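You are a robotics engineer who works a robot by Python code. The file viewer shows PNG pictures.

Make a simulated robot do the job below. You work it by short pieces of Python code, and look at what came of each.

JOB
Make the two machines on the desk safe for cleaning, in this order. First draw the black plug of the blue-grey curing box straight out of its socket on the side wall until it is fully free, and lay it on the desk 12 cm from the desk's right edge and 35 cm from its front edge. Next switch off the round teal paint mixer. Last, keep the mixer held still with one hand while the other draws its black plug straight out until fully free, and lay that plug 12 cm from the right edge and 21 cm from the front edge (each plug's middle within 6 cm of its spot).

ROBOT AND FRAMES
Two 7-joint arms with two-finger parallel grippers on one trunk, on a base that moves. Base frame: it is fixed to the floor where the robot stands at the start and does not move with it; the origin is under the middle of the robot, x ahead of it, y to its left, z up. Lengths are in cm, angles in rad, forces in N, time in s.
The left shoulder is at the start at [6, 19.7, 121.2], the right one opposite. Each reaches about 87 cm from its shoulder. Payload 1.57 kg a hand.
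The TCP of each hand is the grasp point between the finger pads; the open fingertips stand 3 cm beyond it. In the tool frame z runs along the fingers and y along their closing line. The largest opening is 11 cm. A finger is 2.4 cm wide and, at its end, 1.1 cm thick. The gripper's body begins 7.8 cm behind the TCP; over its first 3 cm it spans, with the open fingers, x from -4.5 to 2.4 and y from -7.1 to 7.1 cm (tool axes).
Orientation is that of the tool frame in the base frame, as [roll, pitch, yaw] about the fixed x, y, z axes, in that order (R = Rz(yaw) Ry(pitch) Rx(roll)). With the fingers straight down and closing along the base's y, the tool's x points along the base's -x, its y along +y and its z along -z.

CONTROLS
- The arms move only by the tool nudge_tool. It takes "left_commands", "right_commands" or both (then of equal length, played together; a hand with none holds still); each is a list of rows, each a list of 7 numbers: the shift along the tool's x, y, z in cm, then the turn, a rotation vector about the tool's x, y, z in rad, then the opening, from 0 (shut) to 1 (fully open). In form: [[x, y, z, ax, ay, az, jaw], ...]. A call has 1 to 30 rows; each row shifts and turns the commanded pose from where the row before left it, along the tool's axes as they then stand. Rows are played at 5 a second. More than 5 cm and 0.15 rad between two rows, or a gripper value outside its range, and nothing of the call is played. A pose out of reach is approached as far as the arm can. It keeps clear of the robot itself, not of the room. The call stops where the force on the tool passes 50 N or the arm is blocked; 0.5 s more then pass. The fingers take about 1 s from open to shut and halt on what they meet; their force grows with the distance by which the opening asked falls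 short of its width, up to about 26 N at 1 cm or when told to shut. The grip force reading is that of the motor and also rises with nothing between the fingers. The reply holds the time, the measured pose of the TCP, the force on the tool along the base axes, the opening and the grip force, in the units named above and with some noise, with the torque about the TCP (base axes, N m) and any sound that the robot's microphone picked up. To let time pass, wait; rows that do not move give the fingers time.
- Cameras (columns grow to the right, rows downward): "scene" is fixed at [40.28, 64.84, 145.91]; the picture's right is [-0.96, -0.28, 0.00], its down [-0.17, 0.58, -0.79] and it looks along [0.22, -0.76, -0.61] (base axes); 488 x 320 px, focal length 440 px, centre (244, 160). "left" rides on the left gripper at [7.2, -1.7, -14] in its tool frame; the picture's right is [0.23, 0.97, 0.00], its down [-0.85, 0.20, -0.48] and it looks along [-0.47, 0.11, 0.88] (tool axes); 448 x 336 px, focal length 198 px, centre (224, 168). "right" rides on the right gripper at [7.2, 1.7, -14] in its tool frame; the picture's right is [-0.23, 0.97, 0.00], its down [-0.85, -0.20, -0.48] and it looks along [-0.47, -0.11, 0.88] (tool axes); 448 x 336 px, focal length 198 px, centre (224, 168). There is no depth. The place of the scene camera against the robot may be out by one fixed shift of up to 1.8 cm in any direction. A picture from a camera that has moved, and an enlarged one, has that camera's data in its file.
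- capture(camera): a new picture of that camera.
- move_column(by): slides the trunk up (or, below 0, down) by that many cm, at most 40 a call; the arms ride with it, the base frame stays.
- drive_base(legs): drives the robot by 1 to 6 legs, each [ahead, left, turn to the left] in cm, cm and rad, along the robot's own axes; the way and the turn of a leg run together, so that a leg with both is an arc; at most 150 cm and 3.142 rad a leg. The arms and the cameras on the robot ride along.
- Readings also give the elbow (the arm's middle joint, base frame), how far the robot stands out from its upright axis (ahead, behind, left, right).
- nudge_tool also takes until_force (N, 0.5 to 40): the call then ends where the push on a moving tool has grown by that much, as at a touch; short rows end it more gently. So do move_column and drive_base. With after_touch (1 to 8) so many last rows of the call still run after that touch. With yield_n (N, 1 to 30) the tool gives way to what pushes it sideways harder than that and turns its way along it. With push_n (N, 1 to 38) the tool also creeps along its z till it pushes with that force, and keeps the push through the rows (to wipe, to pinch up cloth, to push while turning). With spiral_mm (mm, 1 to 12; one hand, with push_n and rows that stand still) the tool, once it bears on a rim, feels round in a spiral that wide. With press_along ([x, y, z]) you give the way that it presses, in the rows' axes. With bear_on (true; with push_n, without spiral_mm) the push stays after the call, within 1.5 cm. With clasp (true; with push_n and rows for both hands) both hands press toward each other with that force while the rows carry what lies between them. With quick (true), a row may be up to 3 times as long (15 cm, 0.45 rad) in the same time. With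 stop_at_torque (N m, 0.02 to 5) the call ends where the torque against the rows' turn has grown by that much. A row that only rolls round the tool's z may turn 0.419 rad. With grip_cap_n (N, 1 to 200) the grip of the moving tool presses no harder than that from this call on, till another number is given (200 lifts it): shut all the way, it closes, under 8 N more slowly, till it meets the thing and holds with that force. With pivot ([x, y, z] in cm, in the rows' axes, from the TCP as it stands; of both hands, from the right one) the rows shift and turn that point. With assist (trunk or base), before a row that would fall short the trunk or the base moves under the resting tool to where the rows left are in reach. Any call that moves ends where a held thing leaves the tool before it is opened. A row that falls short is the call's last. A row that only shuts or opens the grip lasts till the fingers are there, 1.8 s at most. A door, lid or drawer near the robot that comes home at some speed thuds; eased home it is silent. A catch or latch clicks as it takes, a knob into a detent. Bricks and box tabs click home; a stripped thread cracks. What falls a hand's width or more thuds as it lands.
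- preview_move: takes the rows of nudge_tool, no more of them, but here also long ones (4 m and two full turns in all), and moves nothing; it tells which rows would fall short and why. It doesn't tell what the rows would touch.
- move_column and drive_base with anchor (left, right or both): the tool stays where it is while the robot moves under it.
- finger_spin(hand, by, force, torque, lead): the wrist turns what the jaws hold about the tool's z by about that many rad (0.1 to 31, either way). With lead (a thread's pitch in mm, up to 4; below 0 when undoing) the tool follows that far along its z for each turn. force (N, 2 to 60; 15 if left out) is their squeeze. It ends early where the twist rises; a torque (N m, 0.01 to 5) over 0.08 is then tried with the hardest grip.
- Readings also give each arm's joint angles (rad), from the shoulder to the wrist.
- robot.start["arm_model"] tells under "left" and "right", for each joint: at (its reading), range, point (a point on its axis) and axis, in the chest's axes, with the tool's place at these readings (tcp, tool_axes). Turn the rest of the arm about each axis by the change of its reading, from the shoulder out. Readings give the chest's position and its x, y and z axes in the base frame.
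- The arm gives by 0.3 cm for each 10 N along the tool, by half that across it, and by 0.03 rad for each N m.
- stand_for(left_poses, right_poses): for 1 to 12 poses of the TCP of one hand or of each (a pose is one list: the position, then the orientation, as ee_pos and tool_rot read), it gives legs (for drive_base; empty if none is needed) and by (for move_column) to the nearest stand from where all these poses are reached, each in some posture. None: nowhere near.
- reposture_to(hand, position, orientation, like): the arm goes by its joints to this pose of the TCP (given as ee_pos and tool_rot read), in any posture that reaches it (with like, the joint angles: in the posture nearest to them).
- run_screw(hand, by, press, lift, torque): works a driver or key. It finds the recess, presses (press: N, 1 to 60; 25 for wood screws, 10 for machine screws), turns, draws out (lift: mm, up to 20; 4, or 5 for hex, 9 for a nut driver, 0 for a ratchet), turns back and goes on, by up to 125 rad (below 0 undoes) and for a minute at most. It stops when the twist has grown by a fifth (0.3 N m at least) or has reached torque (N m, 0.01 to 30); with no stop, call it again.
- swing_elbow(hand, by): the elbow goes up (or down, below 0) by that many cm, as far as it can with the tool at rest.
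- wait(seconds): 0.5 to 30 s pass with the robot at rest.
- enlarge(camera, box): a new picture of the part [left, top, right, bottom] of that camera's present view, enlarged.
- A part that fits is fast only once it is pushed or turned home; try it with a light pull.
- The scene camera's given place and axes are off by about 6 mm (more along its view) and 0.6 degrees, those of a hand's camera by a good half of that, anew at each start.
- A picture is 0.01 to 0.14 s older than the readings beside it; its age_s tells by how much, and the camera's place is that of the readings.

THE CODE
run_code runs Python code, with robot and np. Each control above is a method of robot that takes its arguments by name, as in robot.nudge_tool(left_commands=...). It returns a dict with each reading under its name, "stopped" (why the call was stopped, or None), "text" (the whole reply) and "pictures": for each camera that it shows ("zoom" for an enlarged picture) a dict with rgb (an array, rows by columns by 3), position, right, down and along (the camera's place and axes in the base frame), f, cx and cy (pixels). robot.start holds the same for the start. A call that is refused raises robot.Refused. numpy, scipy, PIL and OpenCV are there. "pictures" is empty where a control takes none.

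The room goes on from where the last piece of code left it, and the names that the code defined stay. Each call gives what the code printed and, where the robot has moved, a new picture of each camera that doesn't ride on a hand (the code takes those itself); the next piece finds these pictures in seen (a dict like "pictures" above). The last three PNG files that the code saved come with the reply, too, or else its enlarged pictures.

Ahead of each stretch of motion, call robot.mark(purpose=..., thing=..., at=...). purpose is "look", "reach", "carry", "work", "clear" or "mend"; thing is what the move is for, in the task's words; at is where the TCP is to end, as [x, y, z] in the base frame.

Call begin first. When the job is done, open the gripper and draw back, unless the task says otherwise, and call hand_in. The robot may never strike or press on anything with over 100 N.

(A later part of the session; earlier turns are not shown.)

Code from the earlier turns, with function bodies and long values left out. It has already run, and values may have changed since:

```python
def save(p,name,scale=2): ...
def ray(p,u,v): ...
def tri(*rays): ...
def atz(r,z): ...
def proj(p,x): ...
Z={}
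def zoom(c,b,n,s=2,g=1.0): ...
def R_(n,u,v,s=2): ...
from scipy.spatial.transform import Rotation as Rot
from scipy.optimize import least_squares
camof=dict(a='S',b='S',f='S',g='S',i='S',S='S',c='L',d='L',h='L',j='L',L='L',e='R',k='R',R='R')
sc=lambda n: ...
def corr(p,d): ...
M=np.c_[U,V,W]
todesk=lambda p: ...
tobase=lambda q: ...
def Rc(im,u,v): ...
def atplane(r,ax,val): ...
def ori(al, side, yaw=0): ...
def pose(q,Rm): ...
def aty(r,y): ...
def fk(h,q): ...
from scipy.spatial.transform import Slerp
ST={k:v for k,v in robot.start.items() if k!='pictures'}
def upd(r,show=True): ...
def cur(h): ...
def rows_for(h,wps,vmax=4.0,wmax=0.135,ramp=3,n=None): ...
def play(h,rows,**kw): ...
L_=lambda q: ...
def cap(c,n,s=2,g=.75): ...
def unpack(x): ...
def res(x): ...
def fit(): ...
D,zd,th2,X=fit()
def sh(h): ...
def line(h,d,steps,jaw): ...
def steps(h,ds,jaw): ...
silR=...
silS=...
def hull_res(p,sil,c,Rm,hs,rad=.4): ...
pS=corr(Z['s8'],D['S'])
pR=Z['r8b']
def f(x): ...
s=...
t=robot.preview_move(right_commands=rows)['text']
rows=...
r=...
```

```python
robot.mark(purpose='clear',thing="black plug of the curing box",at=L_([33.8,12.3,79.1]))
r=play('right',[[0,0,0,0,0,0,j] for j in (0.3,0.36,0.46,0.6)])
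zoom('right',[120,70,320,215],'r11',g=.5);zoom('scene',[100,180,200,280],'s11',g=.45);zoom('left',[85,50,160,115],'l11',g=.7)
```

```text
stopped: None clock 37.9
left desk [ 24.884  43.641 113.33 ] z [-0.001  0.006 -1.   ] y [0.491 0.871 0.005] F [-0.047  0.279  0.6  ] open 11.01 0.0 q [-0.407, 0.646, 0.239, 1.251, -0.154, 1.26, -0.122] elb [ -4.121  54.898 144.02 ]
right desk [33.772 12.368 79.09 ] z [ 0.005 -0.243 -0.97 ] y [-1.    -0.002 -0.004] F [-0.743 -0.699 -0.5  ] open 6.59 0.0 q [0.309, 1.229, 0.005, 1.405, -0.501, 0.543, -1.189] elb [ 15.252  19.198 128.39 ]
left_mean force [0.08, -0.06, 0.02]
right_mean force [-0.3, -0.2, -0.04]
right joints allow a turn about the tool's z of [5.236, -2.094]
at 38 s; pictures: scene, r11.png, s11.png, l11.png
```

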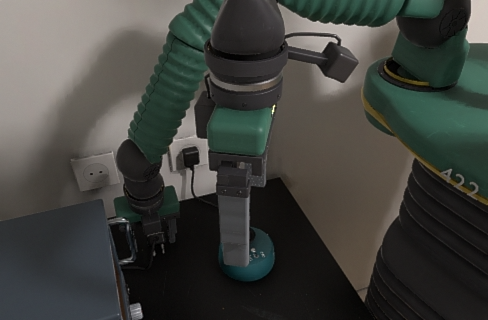

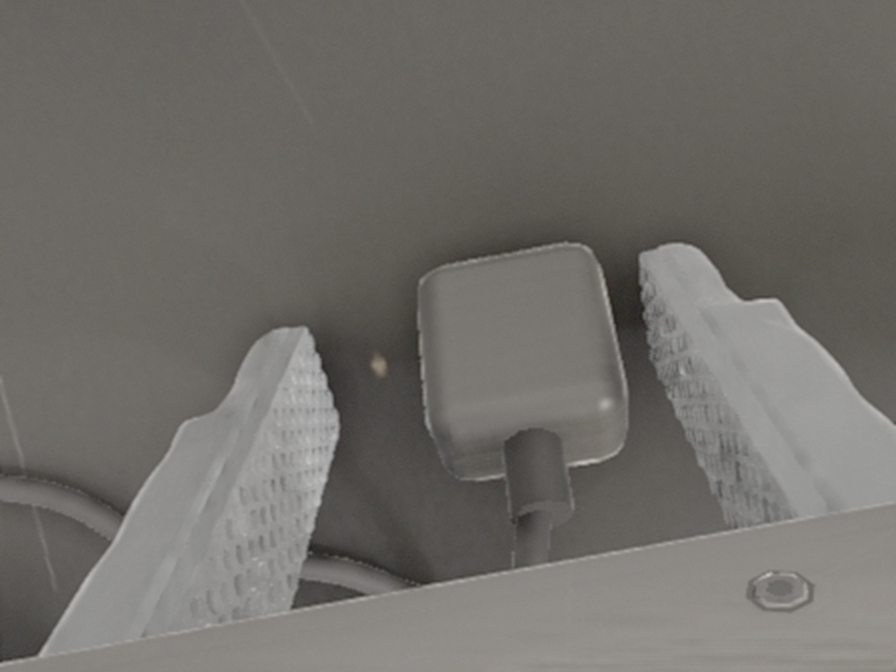

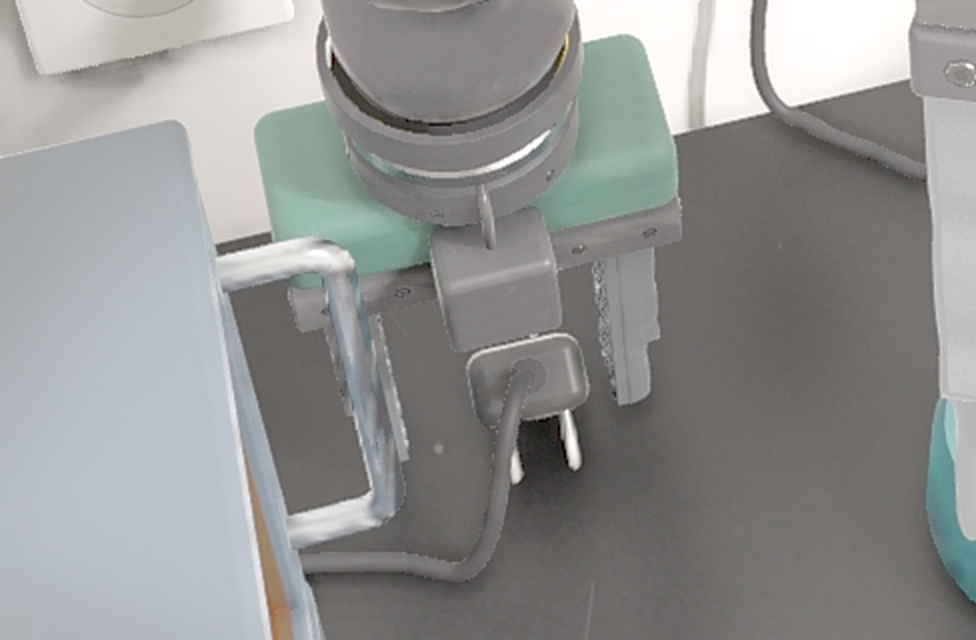

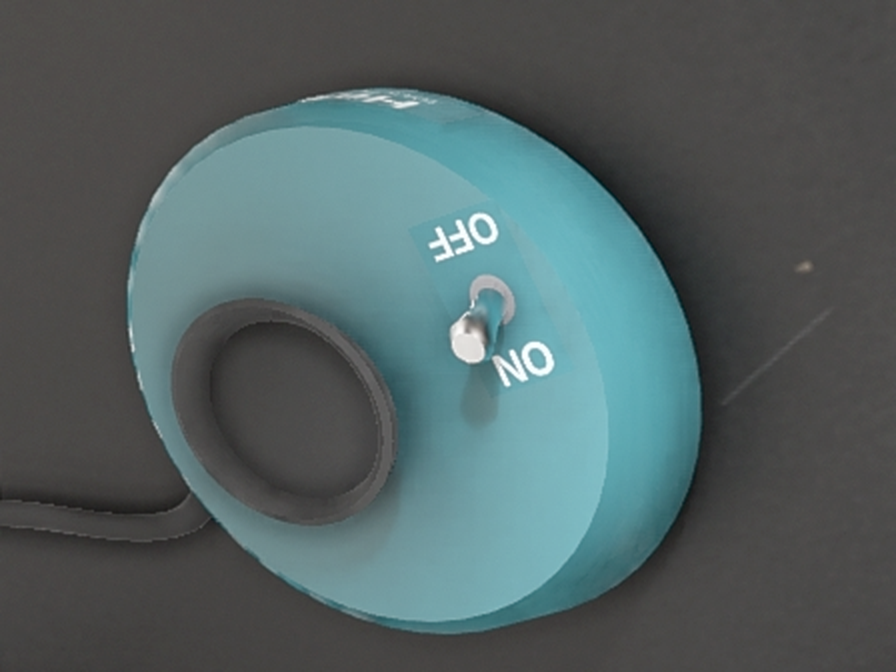

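```python
def ikpath(h,q,poses,Wt=np.ones(7)):
    q=np.array(q,float);out=[]
    for p,Rm in poses:
        for _ in range(6):
            t,Rt,pts,axs=fk(h,q)
            e=np.r_[(p-t)/100,Rot.from_matrix(Rm@Rt.T).as_rotvec()]
            J=np.r_[np.cross(axs,t-pts).T/100,axs.T]*Wt
            q+=Wt*(J.T@np.linalg.solve(J@J.T+1e-5*np.eye(6),e))
        out.append(q.copy())
    return np.array(out)
def interp(a,b,n=30):
    s=Slerp([0,1],Rot.from_matrix([a[1],b[1]]))
    return [(a[0]+(b[0]-a[0])*t,s(t).as_matrix()) for t in np.linspace(0,1,n)[1:]]
data=[([-0.178,0.072,0.077,2.243,-0.007,0.827,0.26],[-0.246,0.888,0.358,1.255,-0.62,1.079,-1.408]),
([0.302,0.291,0.077,2.279,-0.513,0.613,-1.222],[0.288,1.189,-0.056,1.026,-0.632,1.0,-1.253]),
([0.255,1.292,-0.077,0.988,-0.642,0.953,-1.189],[0.677,1.229,0.335,1.337,-0.375,0.658,-1.566]),
([0.703,1.229,0.326,1.368,-0.382,0.625,-1.58],[0.358,1.236,-0.086,1.436,-0.557,0.49,-1.206])]
for a,b in data:print(ikpath('right',a,interp(fk('right',a),fk('right',b)))[-1],b)
def tochest(q,Rm):
    A=np.array(ST['chest axes']);return A@(tobase(q)-ST['chest position']),A@Rm
def simul(h,wps):
    q=ST[h+'_joint angles'];A=np.array(ST['chest axes'])
    for w in wps:
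        Q=ikpath(h,q,interp(fk(h,q),tochest(w[0],w[1])));q=Q[-1]
        E=np.array([todesk(ST['chest position']+A.T@fk(h,x)[2][3]) for x in Q])
        print('  ',q.round(2),'elbow',E[-1].round(1),'min v',E[:,1].min().round(1),'wrist',todesk(ST['chest position']+A.T@fk(h,q)[2][5]).round(1))
def lean(Rm,deg):return M@Rot.from_euler('x',-deg,degrees=True).as_matrix()@M.T@Rm
for ag,af,yw,ln in [(55,-3,-100,0),(55,-3,-100,8),(45,-13,-100,0),(55,-3,0,0)]:
    print(ag,af,yw,ln)
    simul('right',[([33,11,87],ori(18,1)),([21.7,5.5,91.5],ori(ag,1)),([21.7,1.8,88],ori(ag,1)),([21.7,5.3,88],ori(ag,1)),([22.5,11,80],lean(ori(af,1,yw),ln))])
print('left');simul('left',[([19,30,87],ori(45,-1)),([19,27,82.5],ori(45,-1)),([16.5,24,81],ori(50,-1))])
# mixer top circle
camof.update(l11='L')
def circ(im,pts,z):
    P=np.array([atplane(Rc(im,*uv),2,z)[:2] for uv in pts]);s=least_squares(lambda x:np.linalg.norm(P-x[:2],axis=1)-x[2],[16,21,5]);return s.x,np.abs(s.fun).max()
print(circ('l11',[(300,126),(460,172),(570,290),(609,440),(560,575),(440,621),(280,568),(170,440),(135,300),(190,168)],79.4))
print(circ('r1c',[(420,241),(600,305),(693,495),(150,495),(250,300),(175,612)],79.4))
print(circ('b',[(183,190),(503,195),(345,319),(230,282),(460,280),(230,112),(450,105)],79.4))
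for z in(75.2,76,77):print(z,circ('l11',[(702,400),(650,245),(560,150),(660,540),(480,106)],z),circ('r1c',[(430,160),(600,224),(717,470),(260,212),(690,345)],z),circ('b',[(345,425),(165,285),(522,285),(220,385),(470,385)],z))
```

```text
[-0.244  0.889  0.361  1.255 -0.623  1.08  -1.407] [-0.246, 0.888, 0.358, 1.255, -0.62, 1.079, -1.408]
[ 0.288  1.189 -0.056  1.026 -0.632  1.    -1.253] [0.288, 1.189, -0.056, 1.026, -0.632, 1.0, -1.253]
[ 0.682  1.231  0.344  1.337 -0.388  0.66  -1.558] [0.677, 1.229, 0.335, 1.337, -0.375, 0.658, -1.566]
[ 0.355  1.236 -0.09   1.436 -0.549  0.489 -1.211] [0.358, 1.236, -0.086, 1.436, -0.557, 0.49, -1.206]
55 -3 -100 0
   [ 0.28  1.02 -0.03  1.55 -0.52  0.62 -1.18] elbow [ 13.5  19.8 134.3] min v 19.0 wrist [ 33.   18.5 110.1]
   [-0.37  1.12 -0.56  1.97 -0.8   0.6  -0.52] elbow [  9.9  36.2 132.1] min v 20.4 wrist [ 21.7  25.4 105.4]
   [-0.31  1.25 -0.59  1.92 -0.84  0.49 -0.47] elbow [ 11.8  35.3 128.2] min v 35.3 wrist [ 21.7  21.7 101.9]
   [-0.36  1.23 -0.53  1.91 -0.79  0.57 -0.47] elbow [ 10.9  36.5 128.9] min v 35.3 wrist [ 21.7  25.2 101.9]
   [ 0.5   1.03 -0.01  1.93  0.08  0.12 -0.15] elbow [ 12.7  13.6 134.1] min v 13.6 wrist [ 21.2  11.2 104.3]
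55 -3 -100 8
   [ 0.28  1.02 -0.03  1.55 -0.52  0.62 -1.18] elbow [ 13.5  19.8 134.3] min v 19.0 wrist [ 33.   18.5 110.1]
   [-0.37  1.12 -0.56  1.97 -0.8   0.6  -0.52] elbow [  9.9  36.2 132.1] min v 20.4 wrist [ 21.7  25.4 105.4]
   [-0.31  1.25 -0.59  1.92 -0.84  0.49 -0.47] elbow [ 11.8  35.3 128.2] min v 35.3 wrist [ 21.7  21.7 101.9]
   [-0.36  1.23 -0.53  1.91 -0.79  0.57 -0.47] elbow [ 10.9  36.5 128.9] min v 35.3 wrist [ 21.7  25.2 101.9]
   [ 0.26  1.05 -0.17  1.96  0.03  0.08  0.05] elbow [ 13.7  19.7 133.8] min v 19.7 wrist [ 21.2  14.6 104. ]
45 -13 -100 0
   [ 0.28  1.02 -0.03  1.55 -0.52  0.62 -1.18] elbow [ 13.5  19.8 134.3] min v 19.0 wrist [ 33.   18.5 110.1]
   [-0.27  0.99 -0.53  2.03 -0.79  0.48 -0.63] elbow [ 10.   32.9 135.7] min v 20.2 wrist [ 21.7  22.7 108.7]
   [-0.21  1.13 -0.57  1.98 -0.83  0.36 -0.59] elbow [ 12.2  32.1 131.8] min v 32.1 wrist [ 21.7  19.  105.2]
   [-0.26  1.11 -0.52  1.98 -0.79  0.43 -0.58] elbow [ 11.3  33.5 132.4] min v 32.1 wrist [ 21.7  22.5 105.2]
   [ 0.54  1.02  0.02  2.08 -0.03 -0.18 -0.07] elbow [ 12.3  12.8 134.4] min v 12.8 wrist [ 17.1  12.  103.7]
55 -3 0 0
   [ 0.28  1.02 -0.03  1.55 -0.52  0.62 -1.18] elbow [ 13.5  19.8 134.3] min v 19.0 wrist [ 33.   18.5 110.1]
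   [-0.37  1.12 -0.56  1.97 -0.8   0.6  -0.52] elbow [  9.9  36.2 132.1] min v 20.4 wrist [ 21.7  25.4 105.4]
   [-0.31  1.25 -0.59  1.92 -0.84  0.49 -0.47] elbow [ 11.8  35.3 128.2] min v 35.3 wrist [ 21.7  21.7 101.9]
   [-0.36  1.23 -0.53  1.91 -0.79  0.57 -0.47] elbow [ 10.9  36.5 128.9] min v 35.3 wrist [ 21.7  25.2 101.9]
   [ 0.78  1.08  0.28  1.87 -0.72  0.3  -1.26] elbow [ 10.6   6.8 132.9] min v 6.8 wrist [ 22.5   9.7 104.3]
left
   [ 0.11  1.43  0.88  1.59 -0.26  0.35 -1.46] elbow [  5.1  67.4 123.4] min v 54.9 wrist [ 19.   47.2 104.2]
   [ 0.01  1.56  0.86  1.45 -0.28  0.33 -1.47] elbow [  5.8  64.4 119.4] min v 64.4 wrist [19.  44.2 99.7]
   [ 0.02  1.68  0.92  1.47 -0.29  0.26 -1.54] elbow [  5.3  64.4 115.8] min v 64.4 wrist [16.5 42.6 96.6]
(array([16.764, 21.401,  4.94 ]), np.float64(0.0631978191677236))
(array([16.715, 21.505,  4.973]), np.float64(0.040749392988923994))
(array([16.683, 21.348,  4.915]), np.float64(0.03387028692359895))
75.2 (array([16.754, 21.297,  5.573]), np.float64(0.016967828863317713)) (array([16.925, 21.813,  5.863]), np.float64(0.09343944285542083)) (array([16.627, 21.222,  5.653]), np.float64(0.02031929004700128))
76 (array([16.777, 21.676,  5.486]), np.float64(0.016704934606413424)) (array([16.839, 21.55 ,  5.752]), np.float64(0.09167247727692729)) (array([16.858, 21.851,  5.588]), np.float64(0.020087229405272744))
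77 (array([16.806, 22.15 ,  5.378]), np.float64(0.016376317157210885)) (array([16.731, 21.221,  5.613]), np.float64(0.08946377457112487)) (array([17.147, 22.638,  5.508]), np.float64(0.019797154155254404))
at 38 s; pictures: none, as the robot has not moved
```

```python
axv=lambda a:np.array([0,np.sin(np.radians(a)),np.cos(np.radians(a))])
g2=np.array([21.8,1.65,88.3])
pre2=g2+5.0*axv(42)
wp=[([33.7,12.2,83],ori(14,1),.6),([31,10.5,88.5],ori(20,1),.6),([24.5,7,93],ori(36,1),.6),(pre2,ori(42,1),.6)]
simul('right',wp)
rows=rows_for('right',wp,vmax=2.8,wmax=.1)
t=robot.preview_move(right_commands=rows)['text'];print(len(rows),t)
robot.mark(purpose='clear',thing="black plug of the curing box",at=L_(pre2))
if t.startswith('every'):r=play('right',rows)
tg=np.array([18.8,26.45,83.16]);preT=tg+2.5*axv(38)
wpl=[([19.5,32,92],ori(35,-1),0),(preT,ori(38,-1),0)]
simul('left',wpl)
rowsL=rows_for('left',wpl,vmax=3.5,wmax=.12)
print(len(rowsL),robot.preview_move(left_commands=rowsL)['text'])
cap('right','r12',g=.6);zoom('right',[165,75,290,170],'r12a',g=.6);zoom('scene',[100,180,200,280],'s12',g=.45)
```

```text
[ 0.32  1.13  0.02  1.46 -0.49  0.59 -1.21] elbow [ 14.7  18.7 131.2] min v 18.7 wrist [ 33.7  18.1 106.6]
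   [ 0.24  0.95 -0.08  1.66 -0.54  0.58 -1.13] elbow [ 12.5  20.8 136.3] min v 18.7 wrist [ 31.   18.8 111.3]
   [-0.08  0.85 -0.37  1.96 -0.74  0.53 -0.82] elbow [  9.6  27.7 139.3] min v 21.0 wrist [ 24.5  21.3 112.7]
   [-0.2   0.93 -0.5   2.04 -0.82  0.46 -0.66] elbow [  9.9  30.9 137.2] min v 27.8 wrist [ 21.8  21.3 110.1]
11 every row is in reach
stopped: None clock 40.6
left desk [ 24.875  43.646 113.33 ] z [-0.001  0.006 -1.   ] y [0.491 0.871 0.005] F [ 0.033  1.081 -0.2  ] open 11.01 0.0 q [-0.408, 0.648, 0.239, 1.248, -0.155, 1.262, -0.122] elb [ -3.895  54.836 143.72 ]
right desk [21.856  4.952 92.14 ] z [ 0.004 -0.667 -0.745] y [-1.    -0.003 -0.002] F [-0.291  0.453  0.5  ] open 6.59 0.2 q [-0.194, 0.92, -0.496, 2.054, -0.841, 0.463, -0.653] elb [  9.805  31.087 137.68 ]
right joints allow a turn about the tool's z of [2.269, -2.618]
   [ 0.01  1.14  0.77  1.65 -0.19  0.43 -1.31] elbow [  3.9  64.1 131.8] min v 54.8 wrist [ 19.5  45.9 111.9]
   [-0.07  1.36  0.75  1.53 -0.22  0.32 -1.36] elbow [  5.8  62.  125.3] min v 62.0 wrist [ 18.8  42.9 104.3]
15 every row is in reach
at 41 s; pictures: scene, r12.png, r12a.png, s12.png
```

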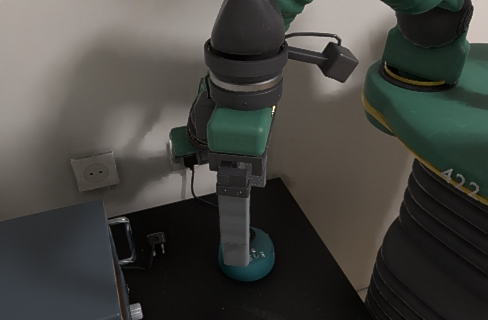

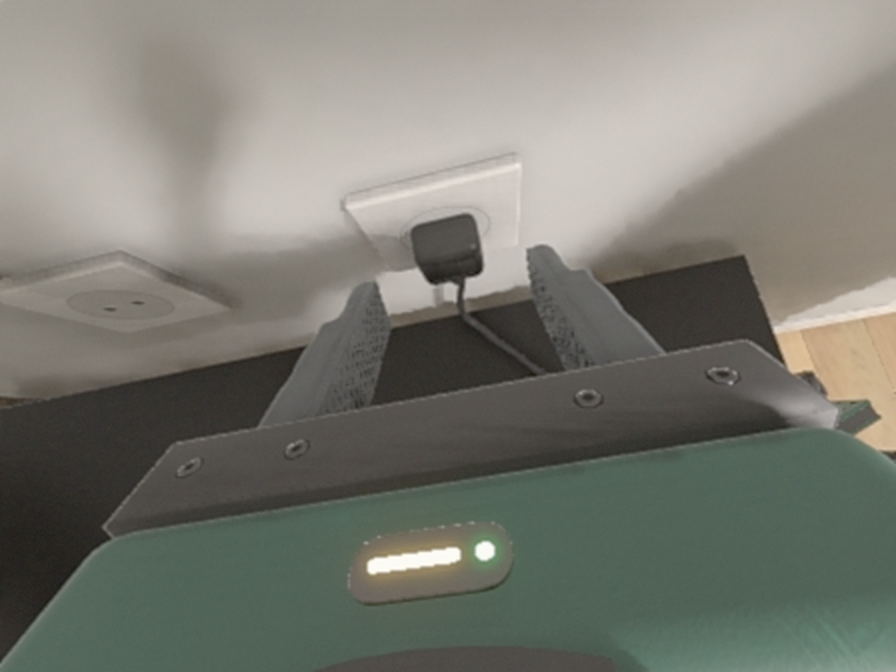

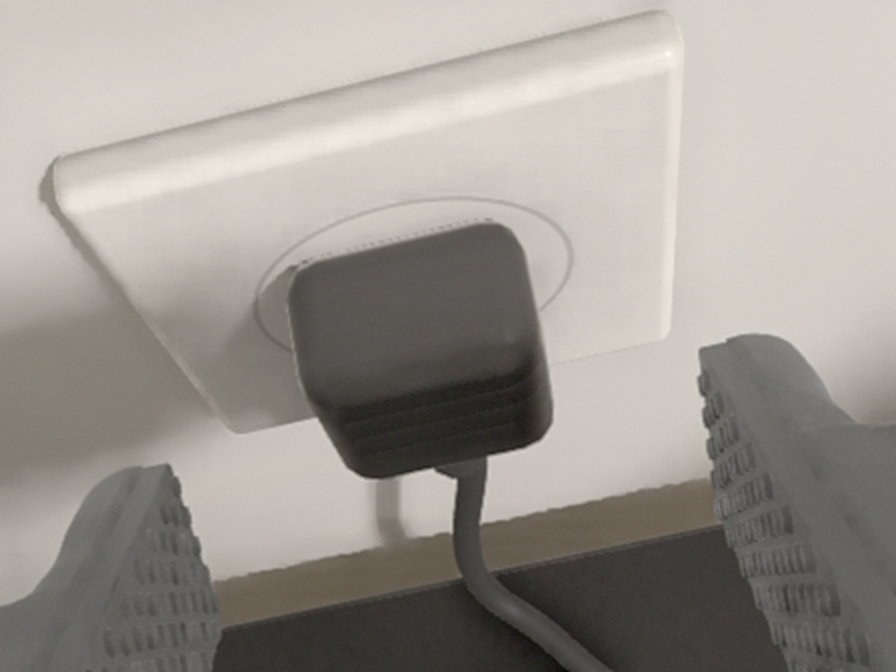

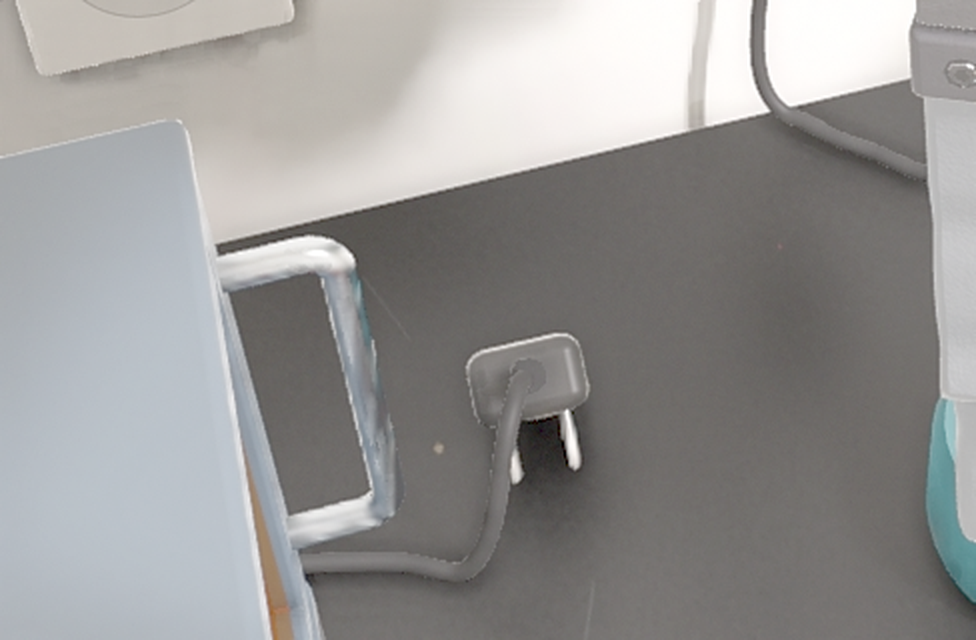

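```python
robot.mark(purpose='reach',thing="switch of the paint mixer",at=L_(tg))
r=play('left',rowsL)
cap('left','l13',g=.7);zoom('left',[165,85,285,175],'l13a',g=.7);zoom('scene',[195,215,295,300],'s13',g=.6)
```

```text
stopped: None clock 44.7
left desk [18.586 28.043 85.23 ] z [-0.003 -0.617 -0.787] y [ 1.    -0.002 -0.002] F [-0.465  0.208  0.6  ] open 0.01 20.7 q [-0.073, 1.342, 0.749, 1.555, -0.192, 0.316, -1.372] elb [  5.63   62.308 125.61 ]
right desk [21.897  4.923 92.14 ] z [ 0.003 -0.667 -0.745] y [-1.    -0.004 -0.   ] F [-0.163  0.116  1.   ] open 6.59 0.1 q [-0.192, 0.92, -0.494, 2.051, -0.841, 0.464, -0.656] elb [  9.691  30.996 137.77 ]
left joints allow a turn about the tool's z of [2.269, -3.491]
at 45 s; pictures: scene, l13.png, l13a.png, s13.png
```

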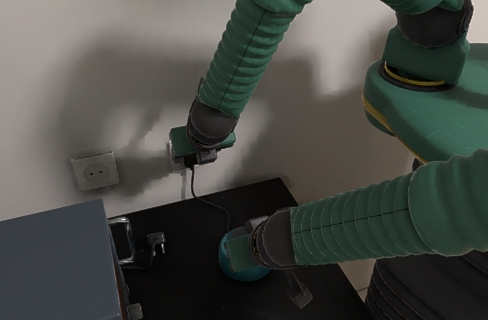

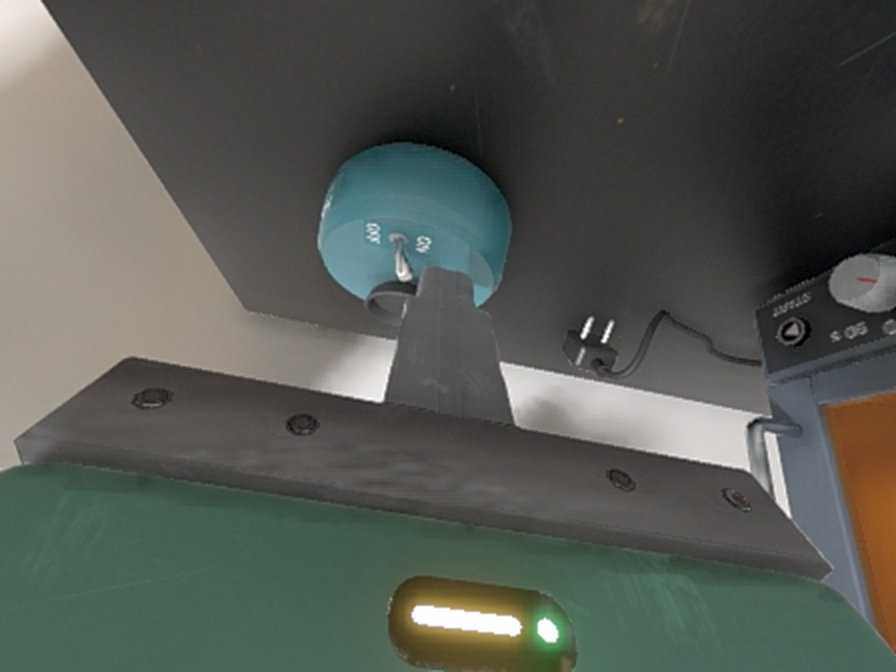

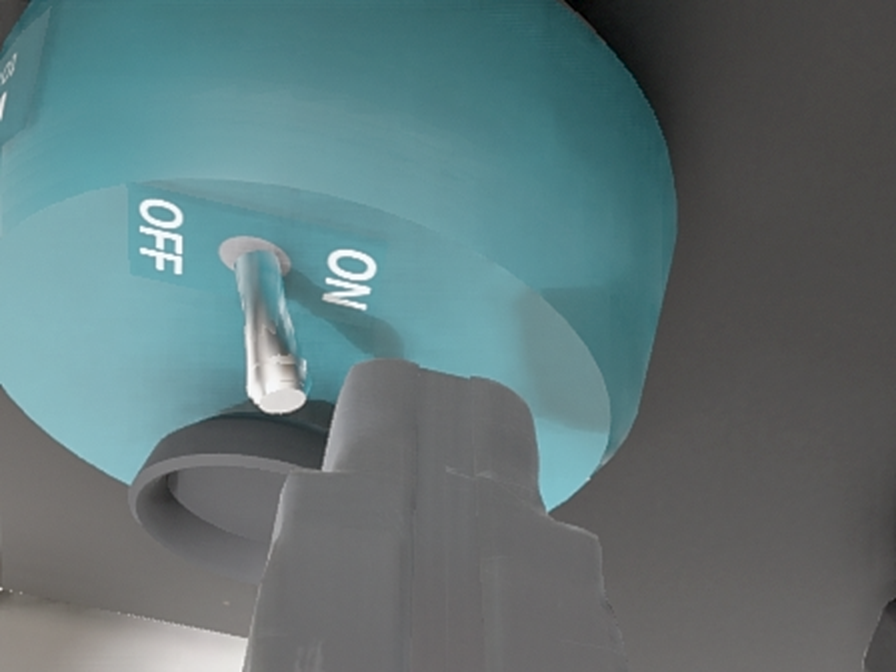

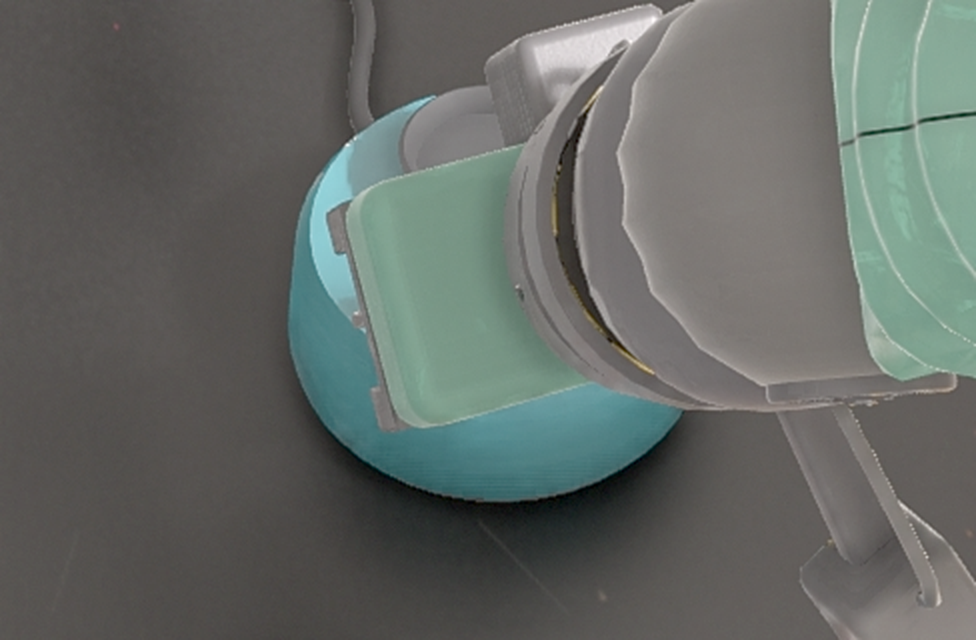

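```python
p,Rm=cur('left')
print('tip mid',proj(Z['l13a'],p+Rm@[1.2,0,3])*2,'obs 418,364',proj(Z['l13a'],p+Rm@[1.2,-1.1,3])*2)
for n,o in [('tip',(284,401)),('lbase',(254,256)),('O_on',(352,264)),('O_off',(161,212))]:print(n,proj(Z['l13a'],X[n])*2,o)
print(todesk(tri(R_('l13a',284,401),R_('l11',467,347),R_('c',365,255,1.5))[0]),todesk(tri(R_('l13a',254,256),R_('l11',492,299),R_('c',372,229,1.5))[0]))
rim=[(0,232),(130,182),(230,180),(390,214),(520,285),(590,360),(610,430),(560,502),(130,482),(0,380)]
for z in (79.2,79.4,79.7):
    P=np.array([atplane(R_('l13a',*uv),2,z)[:2] for uv in rim]);s=least_squares(lambda x:np.linalg.norm(P-x[:2],axis=1)-x[2],[16,21,5]);print(z,s.x,np.abs(s.fun).max())
for n,q,o in [('TL',[25.8,-1.85,91.2],(70,214)),('TR',[17.7,-1.85,91.15],(678,64)),('BR',[17.7,-1.85,83.03],(668,336))]:print(n,proj(Z['r12a'],tobase(q))*2,o)
```

```text
tip mid [464.221 393.566] obs 418,364 [375.275 373.853]
tip [292.87  417.371] (284, 401)
lbase [273.295 278.786] (254, 256)
O_on [365.744 292.554] (352, 264)
O_off [184.52  243.594] (161, 212)
[16.088 24.065 80.95 ] [15.292 23.895 78.51 ]
79.2 [16.403 21.401  5.125] 0.07931972257923814
79.4 [16.412 21.732  5.044] 0.07806862245516832
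79.7 [16.426 22.227  4.923] 0.07619196940791717
TL [ 55.586 233.052] (70, 214)
TR [654.906  88.613] (678, 64)
BR [651.795 356.86 ] (668, 336)
at 45 s; pictures: none, as the robot has not moved
```

```python
tg=np.array([19.25,26.45,83.15])
robot.mark(purpose='reach',thing="switch of the paint mixer",at=L_(tg))
r=play('left',rows_for('left',[([19.15,27.4,84.4],ori(38,-1),0),(tg,ori(38,-1),0)],vmax=.9,ramp=2))
zoom('left',[165,95,285,185],'l14a',g=.7)
if r['stopped'] is None and np.linalg.norm(r['left_ft_force'])<2.5:
    robot.mark(purpose='work',thing="switch of the paint mixer",at=L_([17.35,26.45,83.15]))
    d=todesk(cur('left')[0])[0]-17.35
    r=play('left',line('left',[-1,0,0],[d/9]*9,0.0),until_force=6)
    zoom('left',[165,95,285,185],'l14b',g=.7);zoom('scene',[195,215,295,300],'s14',g=.6)
```

```text
stopped: None clock 46.0
left desk [19.284 26.54  83.16 ] z [ 0.005 -0.612 -0.791] y [1.    0.004 0.004] F [-0.29  -0.407 -0.2  ] open 0.01 20.4 q [-0.136, 1.403, 0.731, 1.466, -0.197, 0.309, -1.363] elb [  5.97   60.164 123.94 ]
right desk [21.877  4.913 92.14 ] z [ 0.003 -0.667 -0.745] y [-1.    -0.004 -0.   ] F [-0.208 -0.465 -0.1  ] open 6.59 0.0 q [-0.192, 0.92, -0.494, 2.053, -0.841, 0.464, -0.656] elb [  9.691  30.996 137.77 ]
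left joints allow a turn about the tool's z of [2.269, -3.142]
stopped: None clock 48.1
left desk [17.481 26.473 83.32 ] z [ 0.008 -0.613 -0.79 ] y [1.    0.005 0.006] F [1.452 0.317 1.1  ] open 0.01 20.5 q [-0.126, 1.375, 0.724, 1.557, -0.197, 0.243, -1.351] elb [  5.761  60.595 124.49 ]
right desk [21.875  4.927 92.15 ] z [ 0.003 -0.667 -0.745] y [-1.    -0.004 -0.   ] F [ 0.025 -1.    -0.5  ] open 6.59 0.0 q [-0.192, 0.92, -0.494, 2.051, -0.841, 0.464, -0.656] elb [  9.691  30.996 137.77 ]
left joints allow a turn about the tool's z of [2.443, -3.316]
at 48 s; pictures: scene, l14a.png, l14b.png, s14.png
```

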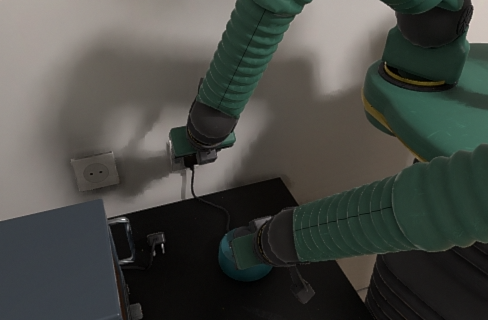

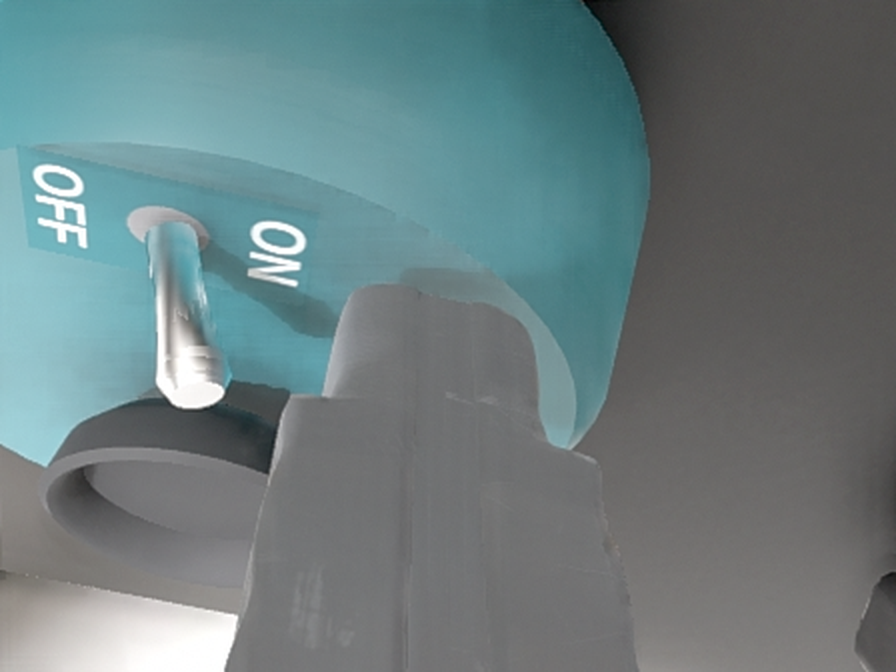

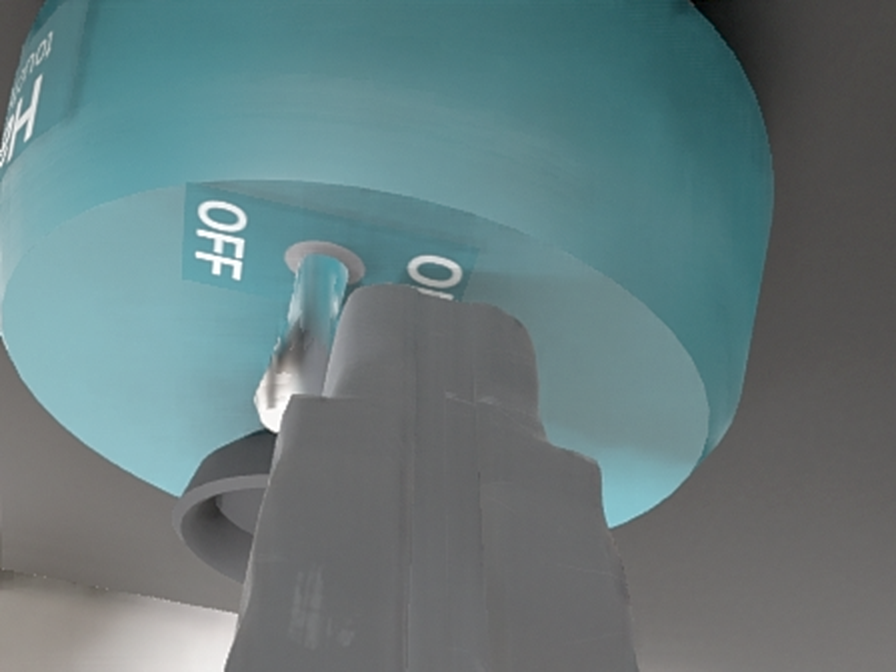

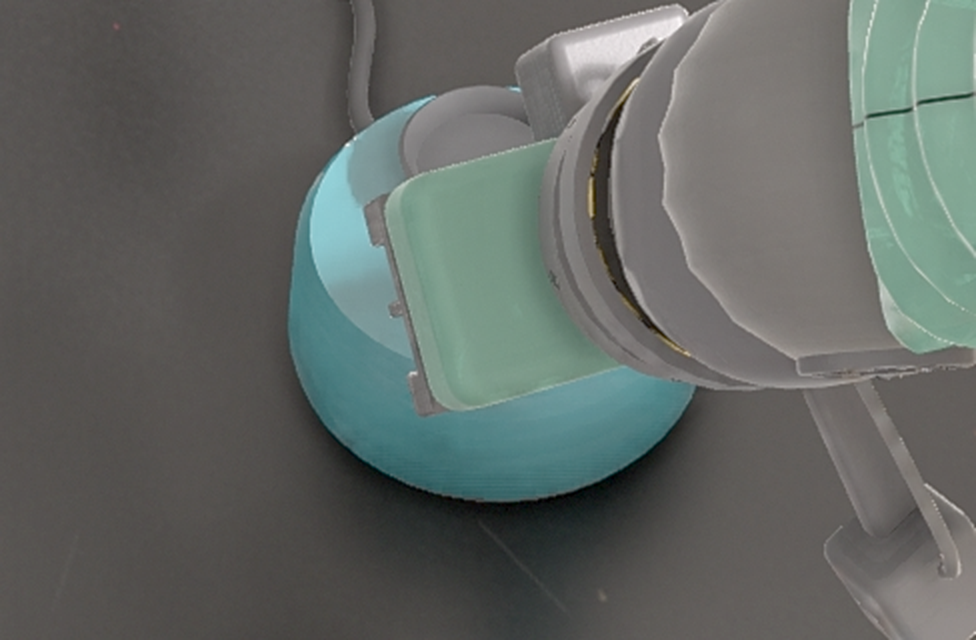

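```python
robot.mark(purpose='work',thing="switch of the paint mixer",at=L_([16.9,26.45,83.25]))
r=play('left',line('left',[-1,0,-.15],[.18]*3,0.0),until_force=4)
zoom('left',[165,95,285,185],'l15',g=.7)
```

```text
stopped: None clock 49.1
left desk [16.991 26.491 83.25 ] z [ 0.008 -0.614 -0.789] y [1.    0.006 0.006] F [ 2.001 -0.81   1.8  ] open 0.01 20.1 q [-0.124, 1.374, 0.721, 1.576, -0.199, 0.223, -1.349] elb [  6.248  60.641 124.9  ]
right desk [21.877  4.913 92.14 ] z [ 0.003 -0.667 -0.745] y [-1.    -0.004 -0.   ] F [-0.884  0.138 -0.6  ] open 6.59 0.0 q [-0.192, 0.922, -0.494, 2.051, -0.841, 0.464, -0.656] elb [  9.691  30.996 137.77 ]
left joints allow a turn about the tool's z of [2.443, -3.491]
at 49 s; pictures: scene, l15.png
```

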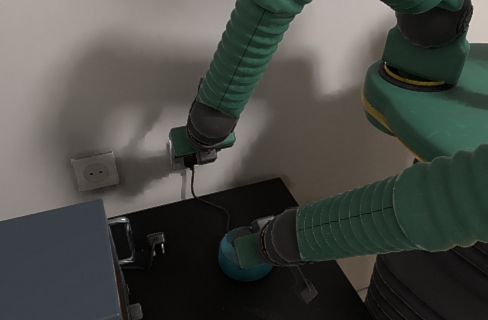

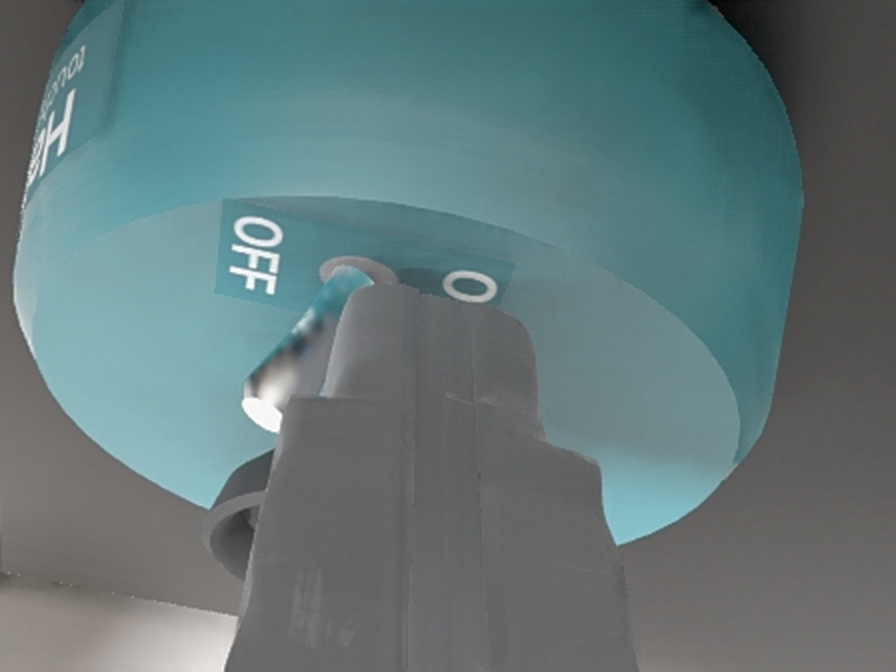

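```python
for im,b,t in [('l13a',(254,256),(284,401)),('l14a',(168,228),(199,394)),('l14b',(324,263),(283,420)),('l15',(358,278),(265,415))]:
    B=atplane(R_(im,*b),2,79.3);T=atplane(R_(im,*t),1,B[1]-(0.03 if im in('l13a','l14a') else -.03));print(im,B,T,np.degrees(np.arctan2(T[0]-B[0],T[2]-B[2])),np.linalg.norm(T-B))
print(r['text'])
rim=[(33,335),(70,255),(222,199),(400,207),(560,265),(690,360),(738,440),(700,510),(620,545),(205,507),(80,428)]
for z in (79.2,79.4,79.7):
    P=np.array([atplane(R_('l15',*uv),2,z)[:2] for uv in rim]);s=least_squares(lambda x:np.linalg.norm(P-x[:2],axis=1)-x[2],[16,21,5]);print(z,s.x,np.abs(s.fun).max())
```

```text
l13a [15.577 24.992 79.3  ] [16.414 24.962 81.47 ] 21.090874672686144 2.325760146524319
l14a [15.578 24.944 79.3  ] [16.405 24.914 81.467] 20.87027215345942 2.3188762517392254
l14b [15.625 24.916 79.3  ] [15.52  24.946 81.61 ] -2.606668010011485 2.3126619404418154
l15 [15.707 24.72  79.3  ] [14.917 24.75  81.49 ] -19.840312432749226 2.328183603932022
clock: 49.1
left_ee_pos: [52.26, 13.43, 83.25]
left_tool_rot: [3.134, 0.661, 2.19]
left_ft_force: [2.1, 0.5, 1.8]
left_moment: [0.02, -0.04, 0.01]
left_opening: 0.01
left_grip_force: 20.1
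left_joint angles: [-0.124, 1.374, 0.721, 1.576, -0.199, 0.223, -1.349]
left_elbow: [23.71, 35.03, 124.9]
right_ee_pos: [68.75, -1.32, 92.14]
right_tool_rot: [-3.141, -0.73, -0.949]
right_ft_force: [-0.8, -0.4, -0.6]
right_moment: [0.02, 0.0, 0.0]
right_opening: 6.59
right_grip_force: 0.0
right_joint angles: [-0.192, 0.922, -0.494, 2.051, -0.841, 0.464, -0.656]
right_elbow: [43.7, 12.87, 137.77]
left joints allow a turn about the tool's z of: [2.443, -3.491]
trunk travel left (down, up): [-70.7, 28.3]
robot x, y, heading: [10.32, -1.87, 0.871]
stands out: [47.6, 31.7, 29.8, 48.3]
chest position: [10.73, -1.69, 121.1]
chest axes: [[0.642, 0.7667, -0.0027], [-0.7667, 0.642, 0.0012], [0.0027, 0.0012, 1.0]]
79.2 [16.557 20.982  5.192] 0.2141165525324329
79.4 [16.531 21.352  5.094] 0.21006897790384738
79.7 [16.493 21.908  4.947] 0.2039975931519189
at 49 s; pictures: none, as the robot has not moved
```

```python
hold=np.array([16.95,22.5,81.1])
robot.mark(purpose='reach',thing="paint mixer",at=L_(hold))
rows=rows_for('left',[([17.6,26.6,84.3],ori(38,-1),0),([17.5,26.3,86.0],ori(38,-1),0.0),([17.0,24.0,85.9],ori(38,-1),1.0)],vmax=.6,ramp=2)
print(len(rows),[round(x[6],2) for x in rows])
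r=play('left',rows)
cap('left','l16',g=.7);zoom('left',[130,80,320,200],'l16a',g=.7);zoom('scene',[195,215,295,300],'s16',g=.6)
```

```text
10 [0.0, 0.0, 0.0, 0.0, 0.0, 0.12, 0.37, 0.62, 0.87, 1.0]
stopped: None clock 51.5
left desk [16.911 23.86  85.84 ] z [-0.004 -0.615 -0.789] y [ 1.    -0.003 -0.003] F [ 0.011  0.36  -0.6  ] open 11.0 0.1 q [-0.18, 1.318, 0.731, 1.566, -0.176, 0.258, -1.292] elb [  5.697  58.935 126.54 ]
right desk [21.869  4.919 92.14 ] z [ 0.003 -0.667 -0.745] y [-1.    -0.004 -0.   ] F [0.65  0.396 0.3  ] open 6.59 0.0 q [-0.192, 0.92, -0.494, 2.051, -0.841, 0.464, -0.656] elb [  9.691  30.996 137.77 ]
left joints allow a turn about the tool's z of [2.443, -2.793]
at 52 s; pictures: scene, l16.png, l16a.png, s16.png
```

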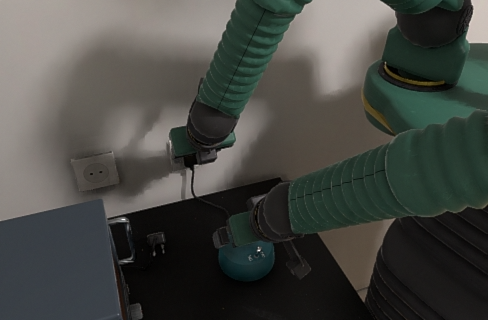

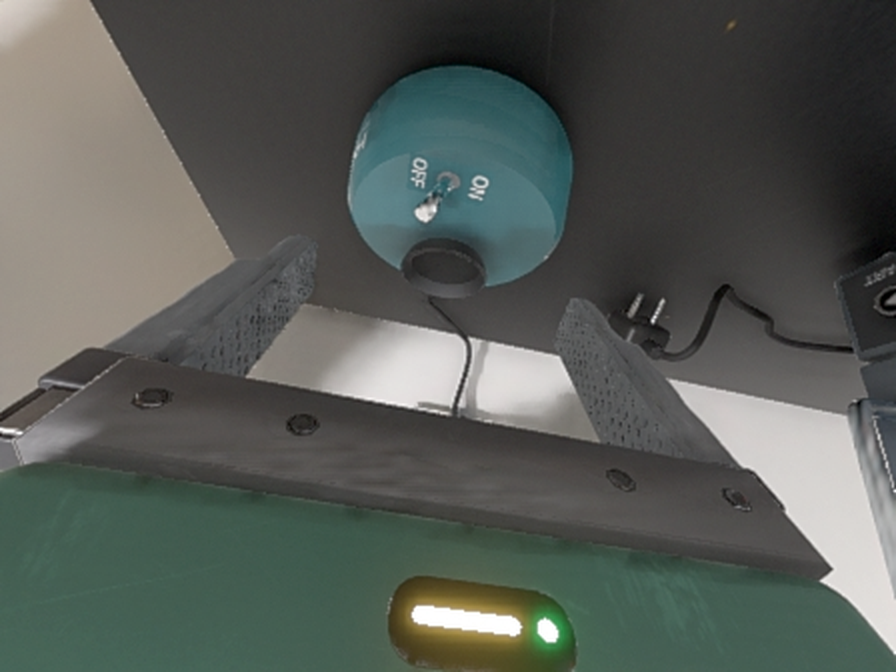

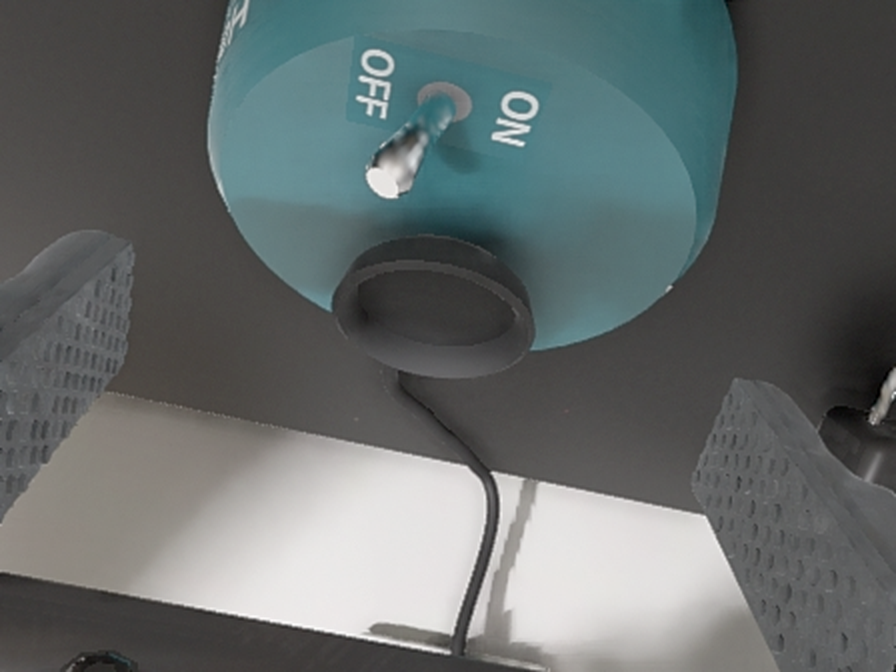

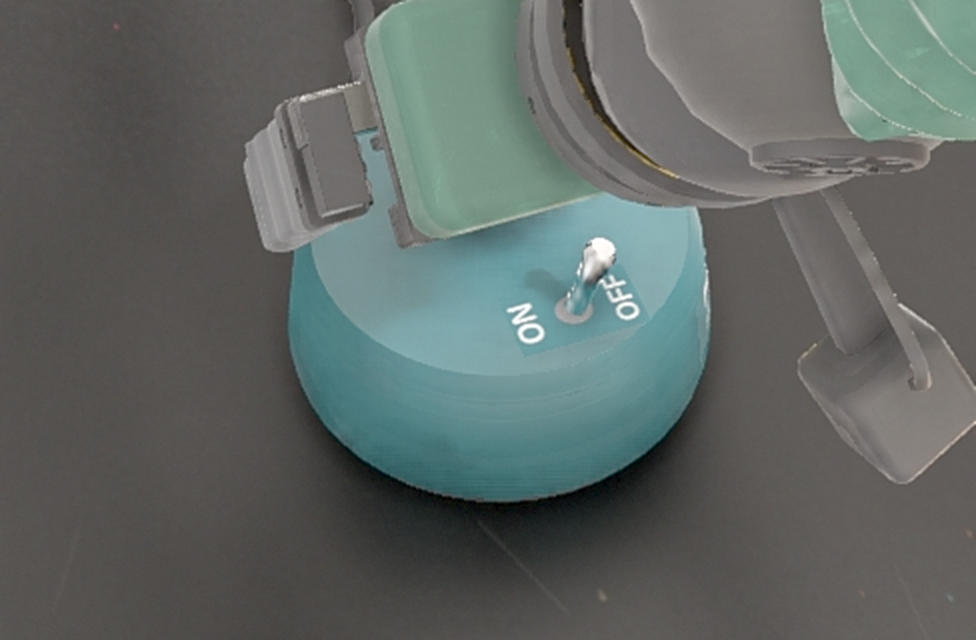

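```python
p,Rm=cur('left')
pz=Z['l16a']
def f(d):
    q=corr(pz,np.r_[d,0,0,0])
    return np.r_[proj(q,p+Rm@[1.2,-5.6,3])*2-[130,242],proj(q,p+Rm@[1.2,5.6,3])*2-[737,379],proj(q,p+Rm@[-1.2,-5.6,3])*2-[125,362],proj(q,p+Rm@[-1.2,5.6,3])*2-[694,482]]
s=least_squares(f,[0,0,0]);dL=s.x;print(M.T@dL,s.fun)
rim=[(217,150),(260,68),(355,33),(470,35),(600,82),(675,155),(696,225),(660,298),(560,347),(325,307),(250,240)]
for z in (79.2,79.4,79.7):
    P=np.array([atplane(ray(corr(pz,np.r_[dL,0,0,0]),u/2,v/2),2,z)[:2] for u,v in rim]);s=least_squares(lambda x:np.linalg.norm(P-x[:2],axis=1)-x[2],[16,21,5]);print(z,s.x,np.abs(s.fun).max())
camof.update(s16='S')
print(proj(corr(Z['s16'],D['S']),p+Rm@[1.2,6.6,3])*2,proj(corr(Z['s16'],D['S']),p+Rm@[-1.2,6.6,3])*2)
```

```text
[ 0.542 -0.997 -0.24 ] [ 2.572 -2.006  0.572 -3.107 -1.76   2.913 -1.667  2.484]
79.2 [16.924 20.853  5.066] 0.15122505245439566
79.4 [16.905 21.106  4.988] 0.14888772791578653
79.7 [16.876 21.485  4.87 ] 0.1453817395343595
[261.314 252.238] [236.616 157.124]
at 52 s; pictures: none, as the robot has not moved
```

```python
hold=np.array([16.92,22.3,81.1])
robot.mark(purpose='reach',thing="paint mixer",at=L_(hold))
r=play('left',rows_for('left',[([16.92,22.6,83.2],ori(38,-1),1.0),(hold,ori(38,-1),1.0)],vmax=.6,ramp=2),until_force=4)
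zoom('left',[130,80,320,200],'l17a',g=.7)
if r['stopped'] is None:
    robot.mark(purpose='work',thing="paint mixer",at=L_(hold))
    r=play('left',[[0,0,0,0,0,0,0.0]],grip_cap_n=20)
    zoom('left',[130,80,320,200],'l17b',g=.7)
zoom('scene',[195,215,295,300],'s17',g=.6)
```

```text
stopped: None clock 54.1
left desk [16.982 22.373 81.15 ] z [-0.004 -0.615 -0.789] y [ 1.    -0.003 -0.003] F [-0.384  0.15  -0.7  ] open 11.0 0.0 q [-0.241, 1.456, 0.717, 1.435, -0.199, 0.244, -1.316] elb [  6.19   56.902 122.28 ]
right desk [21.875  4.927 92.15 ] z [ 0.003 -0.667 -0.745] y [-1.    -0.004 -0.   ] F [ 0.071 -0.418  1.2  ] open 6.59 0.1 q [-0.192, 0.92, -0.494, 2.051, -0.841, 0.466, -0.656] elb [  9.691  30.996 137.77 ]
left joints allow a turn about the tool's z of [2.443, -2.443]
stopped: None clock 54.8
left desk [16.951 22.346 81.14 ] z [-0.002 -0.617 -0.787] y [ 1.    -0.004  0.001] F [-0.034 -0.221  0.6  ] open 10.74 18.0 q [-0.241, 1.456, 0.717, 1.436, -0.201, 0.237, -1.318] elb [  6.19   56.902 122.28 ]
right desk [21.837  4.942 92.18 ] z [ 0.    -0.671 -0.742] y [-1.    -0.001  0.   ] F [-0.382 -0.71   0.   ] open 6.59 0.0 q [-0.192, 0.92, -0.494, 2.051, -0.841, 0.466, -0.656] elb [  9.691  30.996 137.77 ]
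left_mean force [-0.27, 0.19, 0.27]
right_mean force [-0.22, -0.08, 0.17]
left joints allow a turn about the tool's z of [2.443, -2.443]
at 55 s; pictures: scene, l17a.png, l17b.png, s17.png
```

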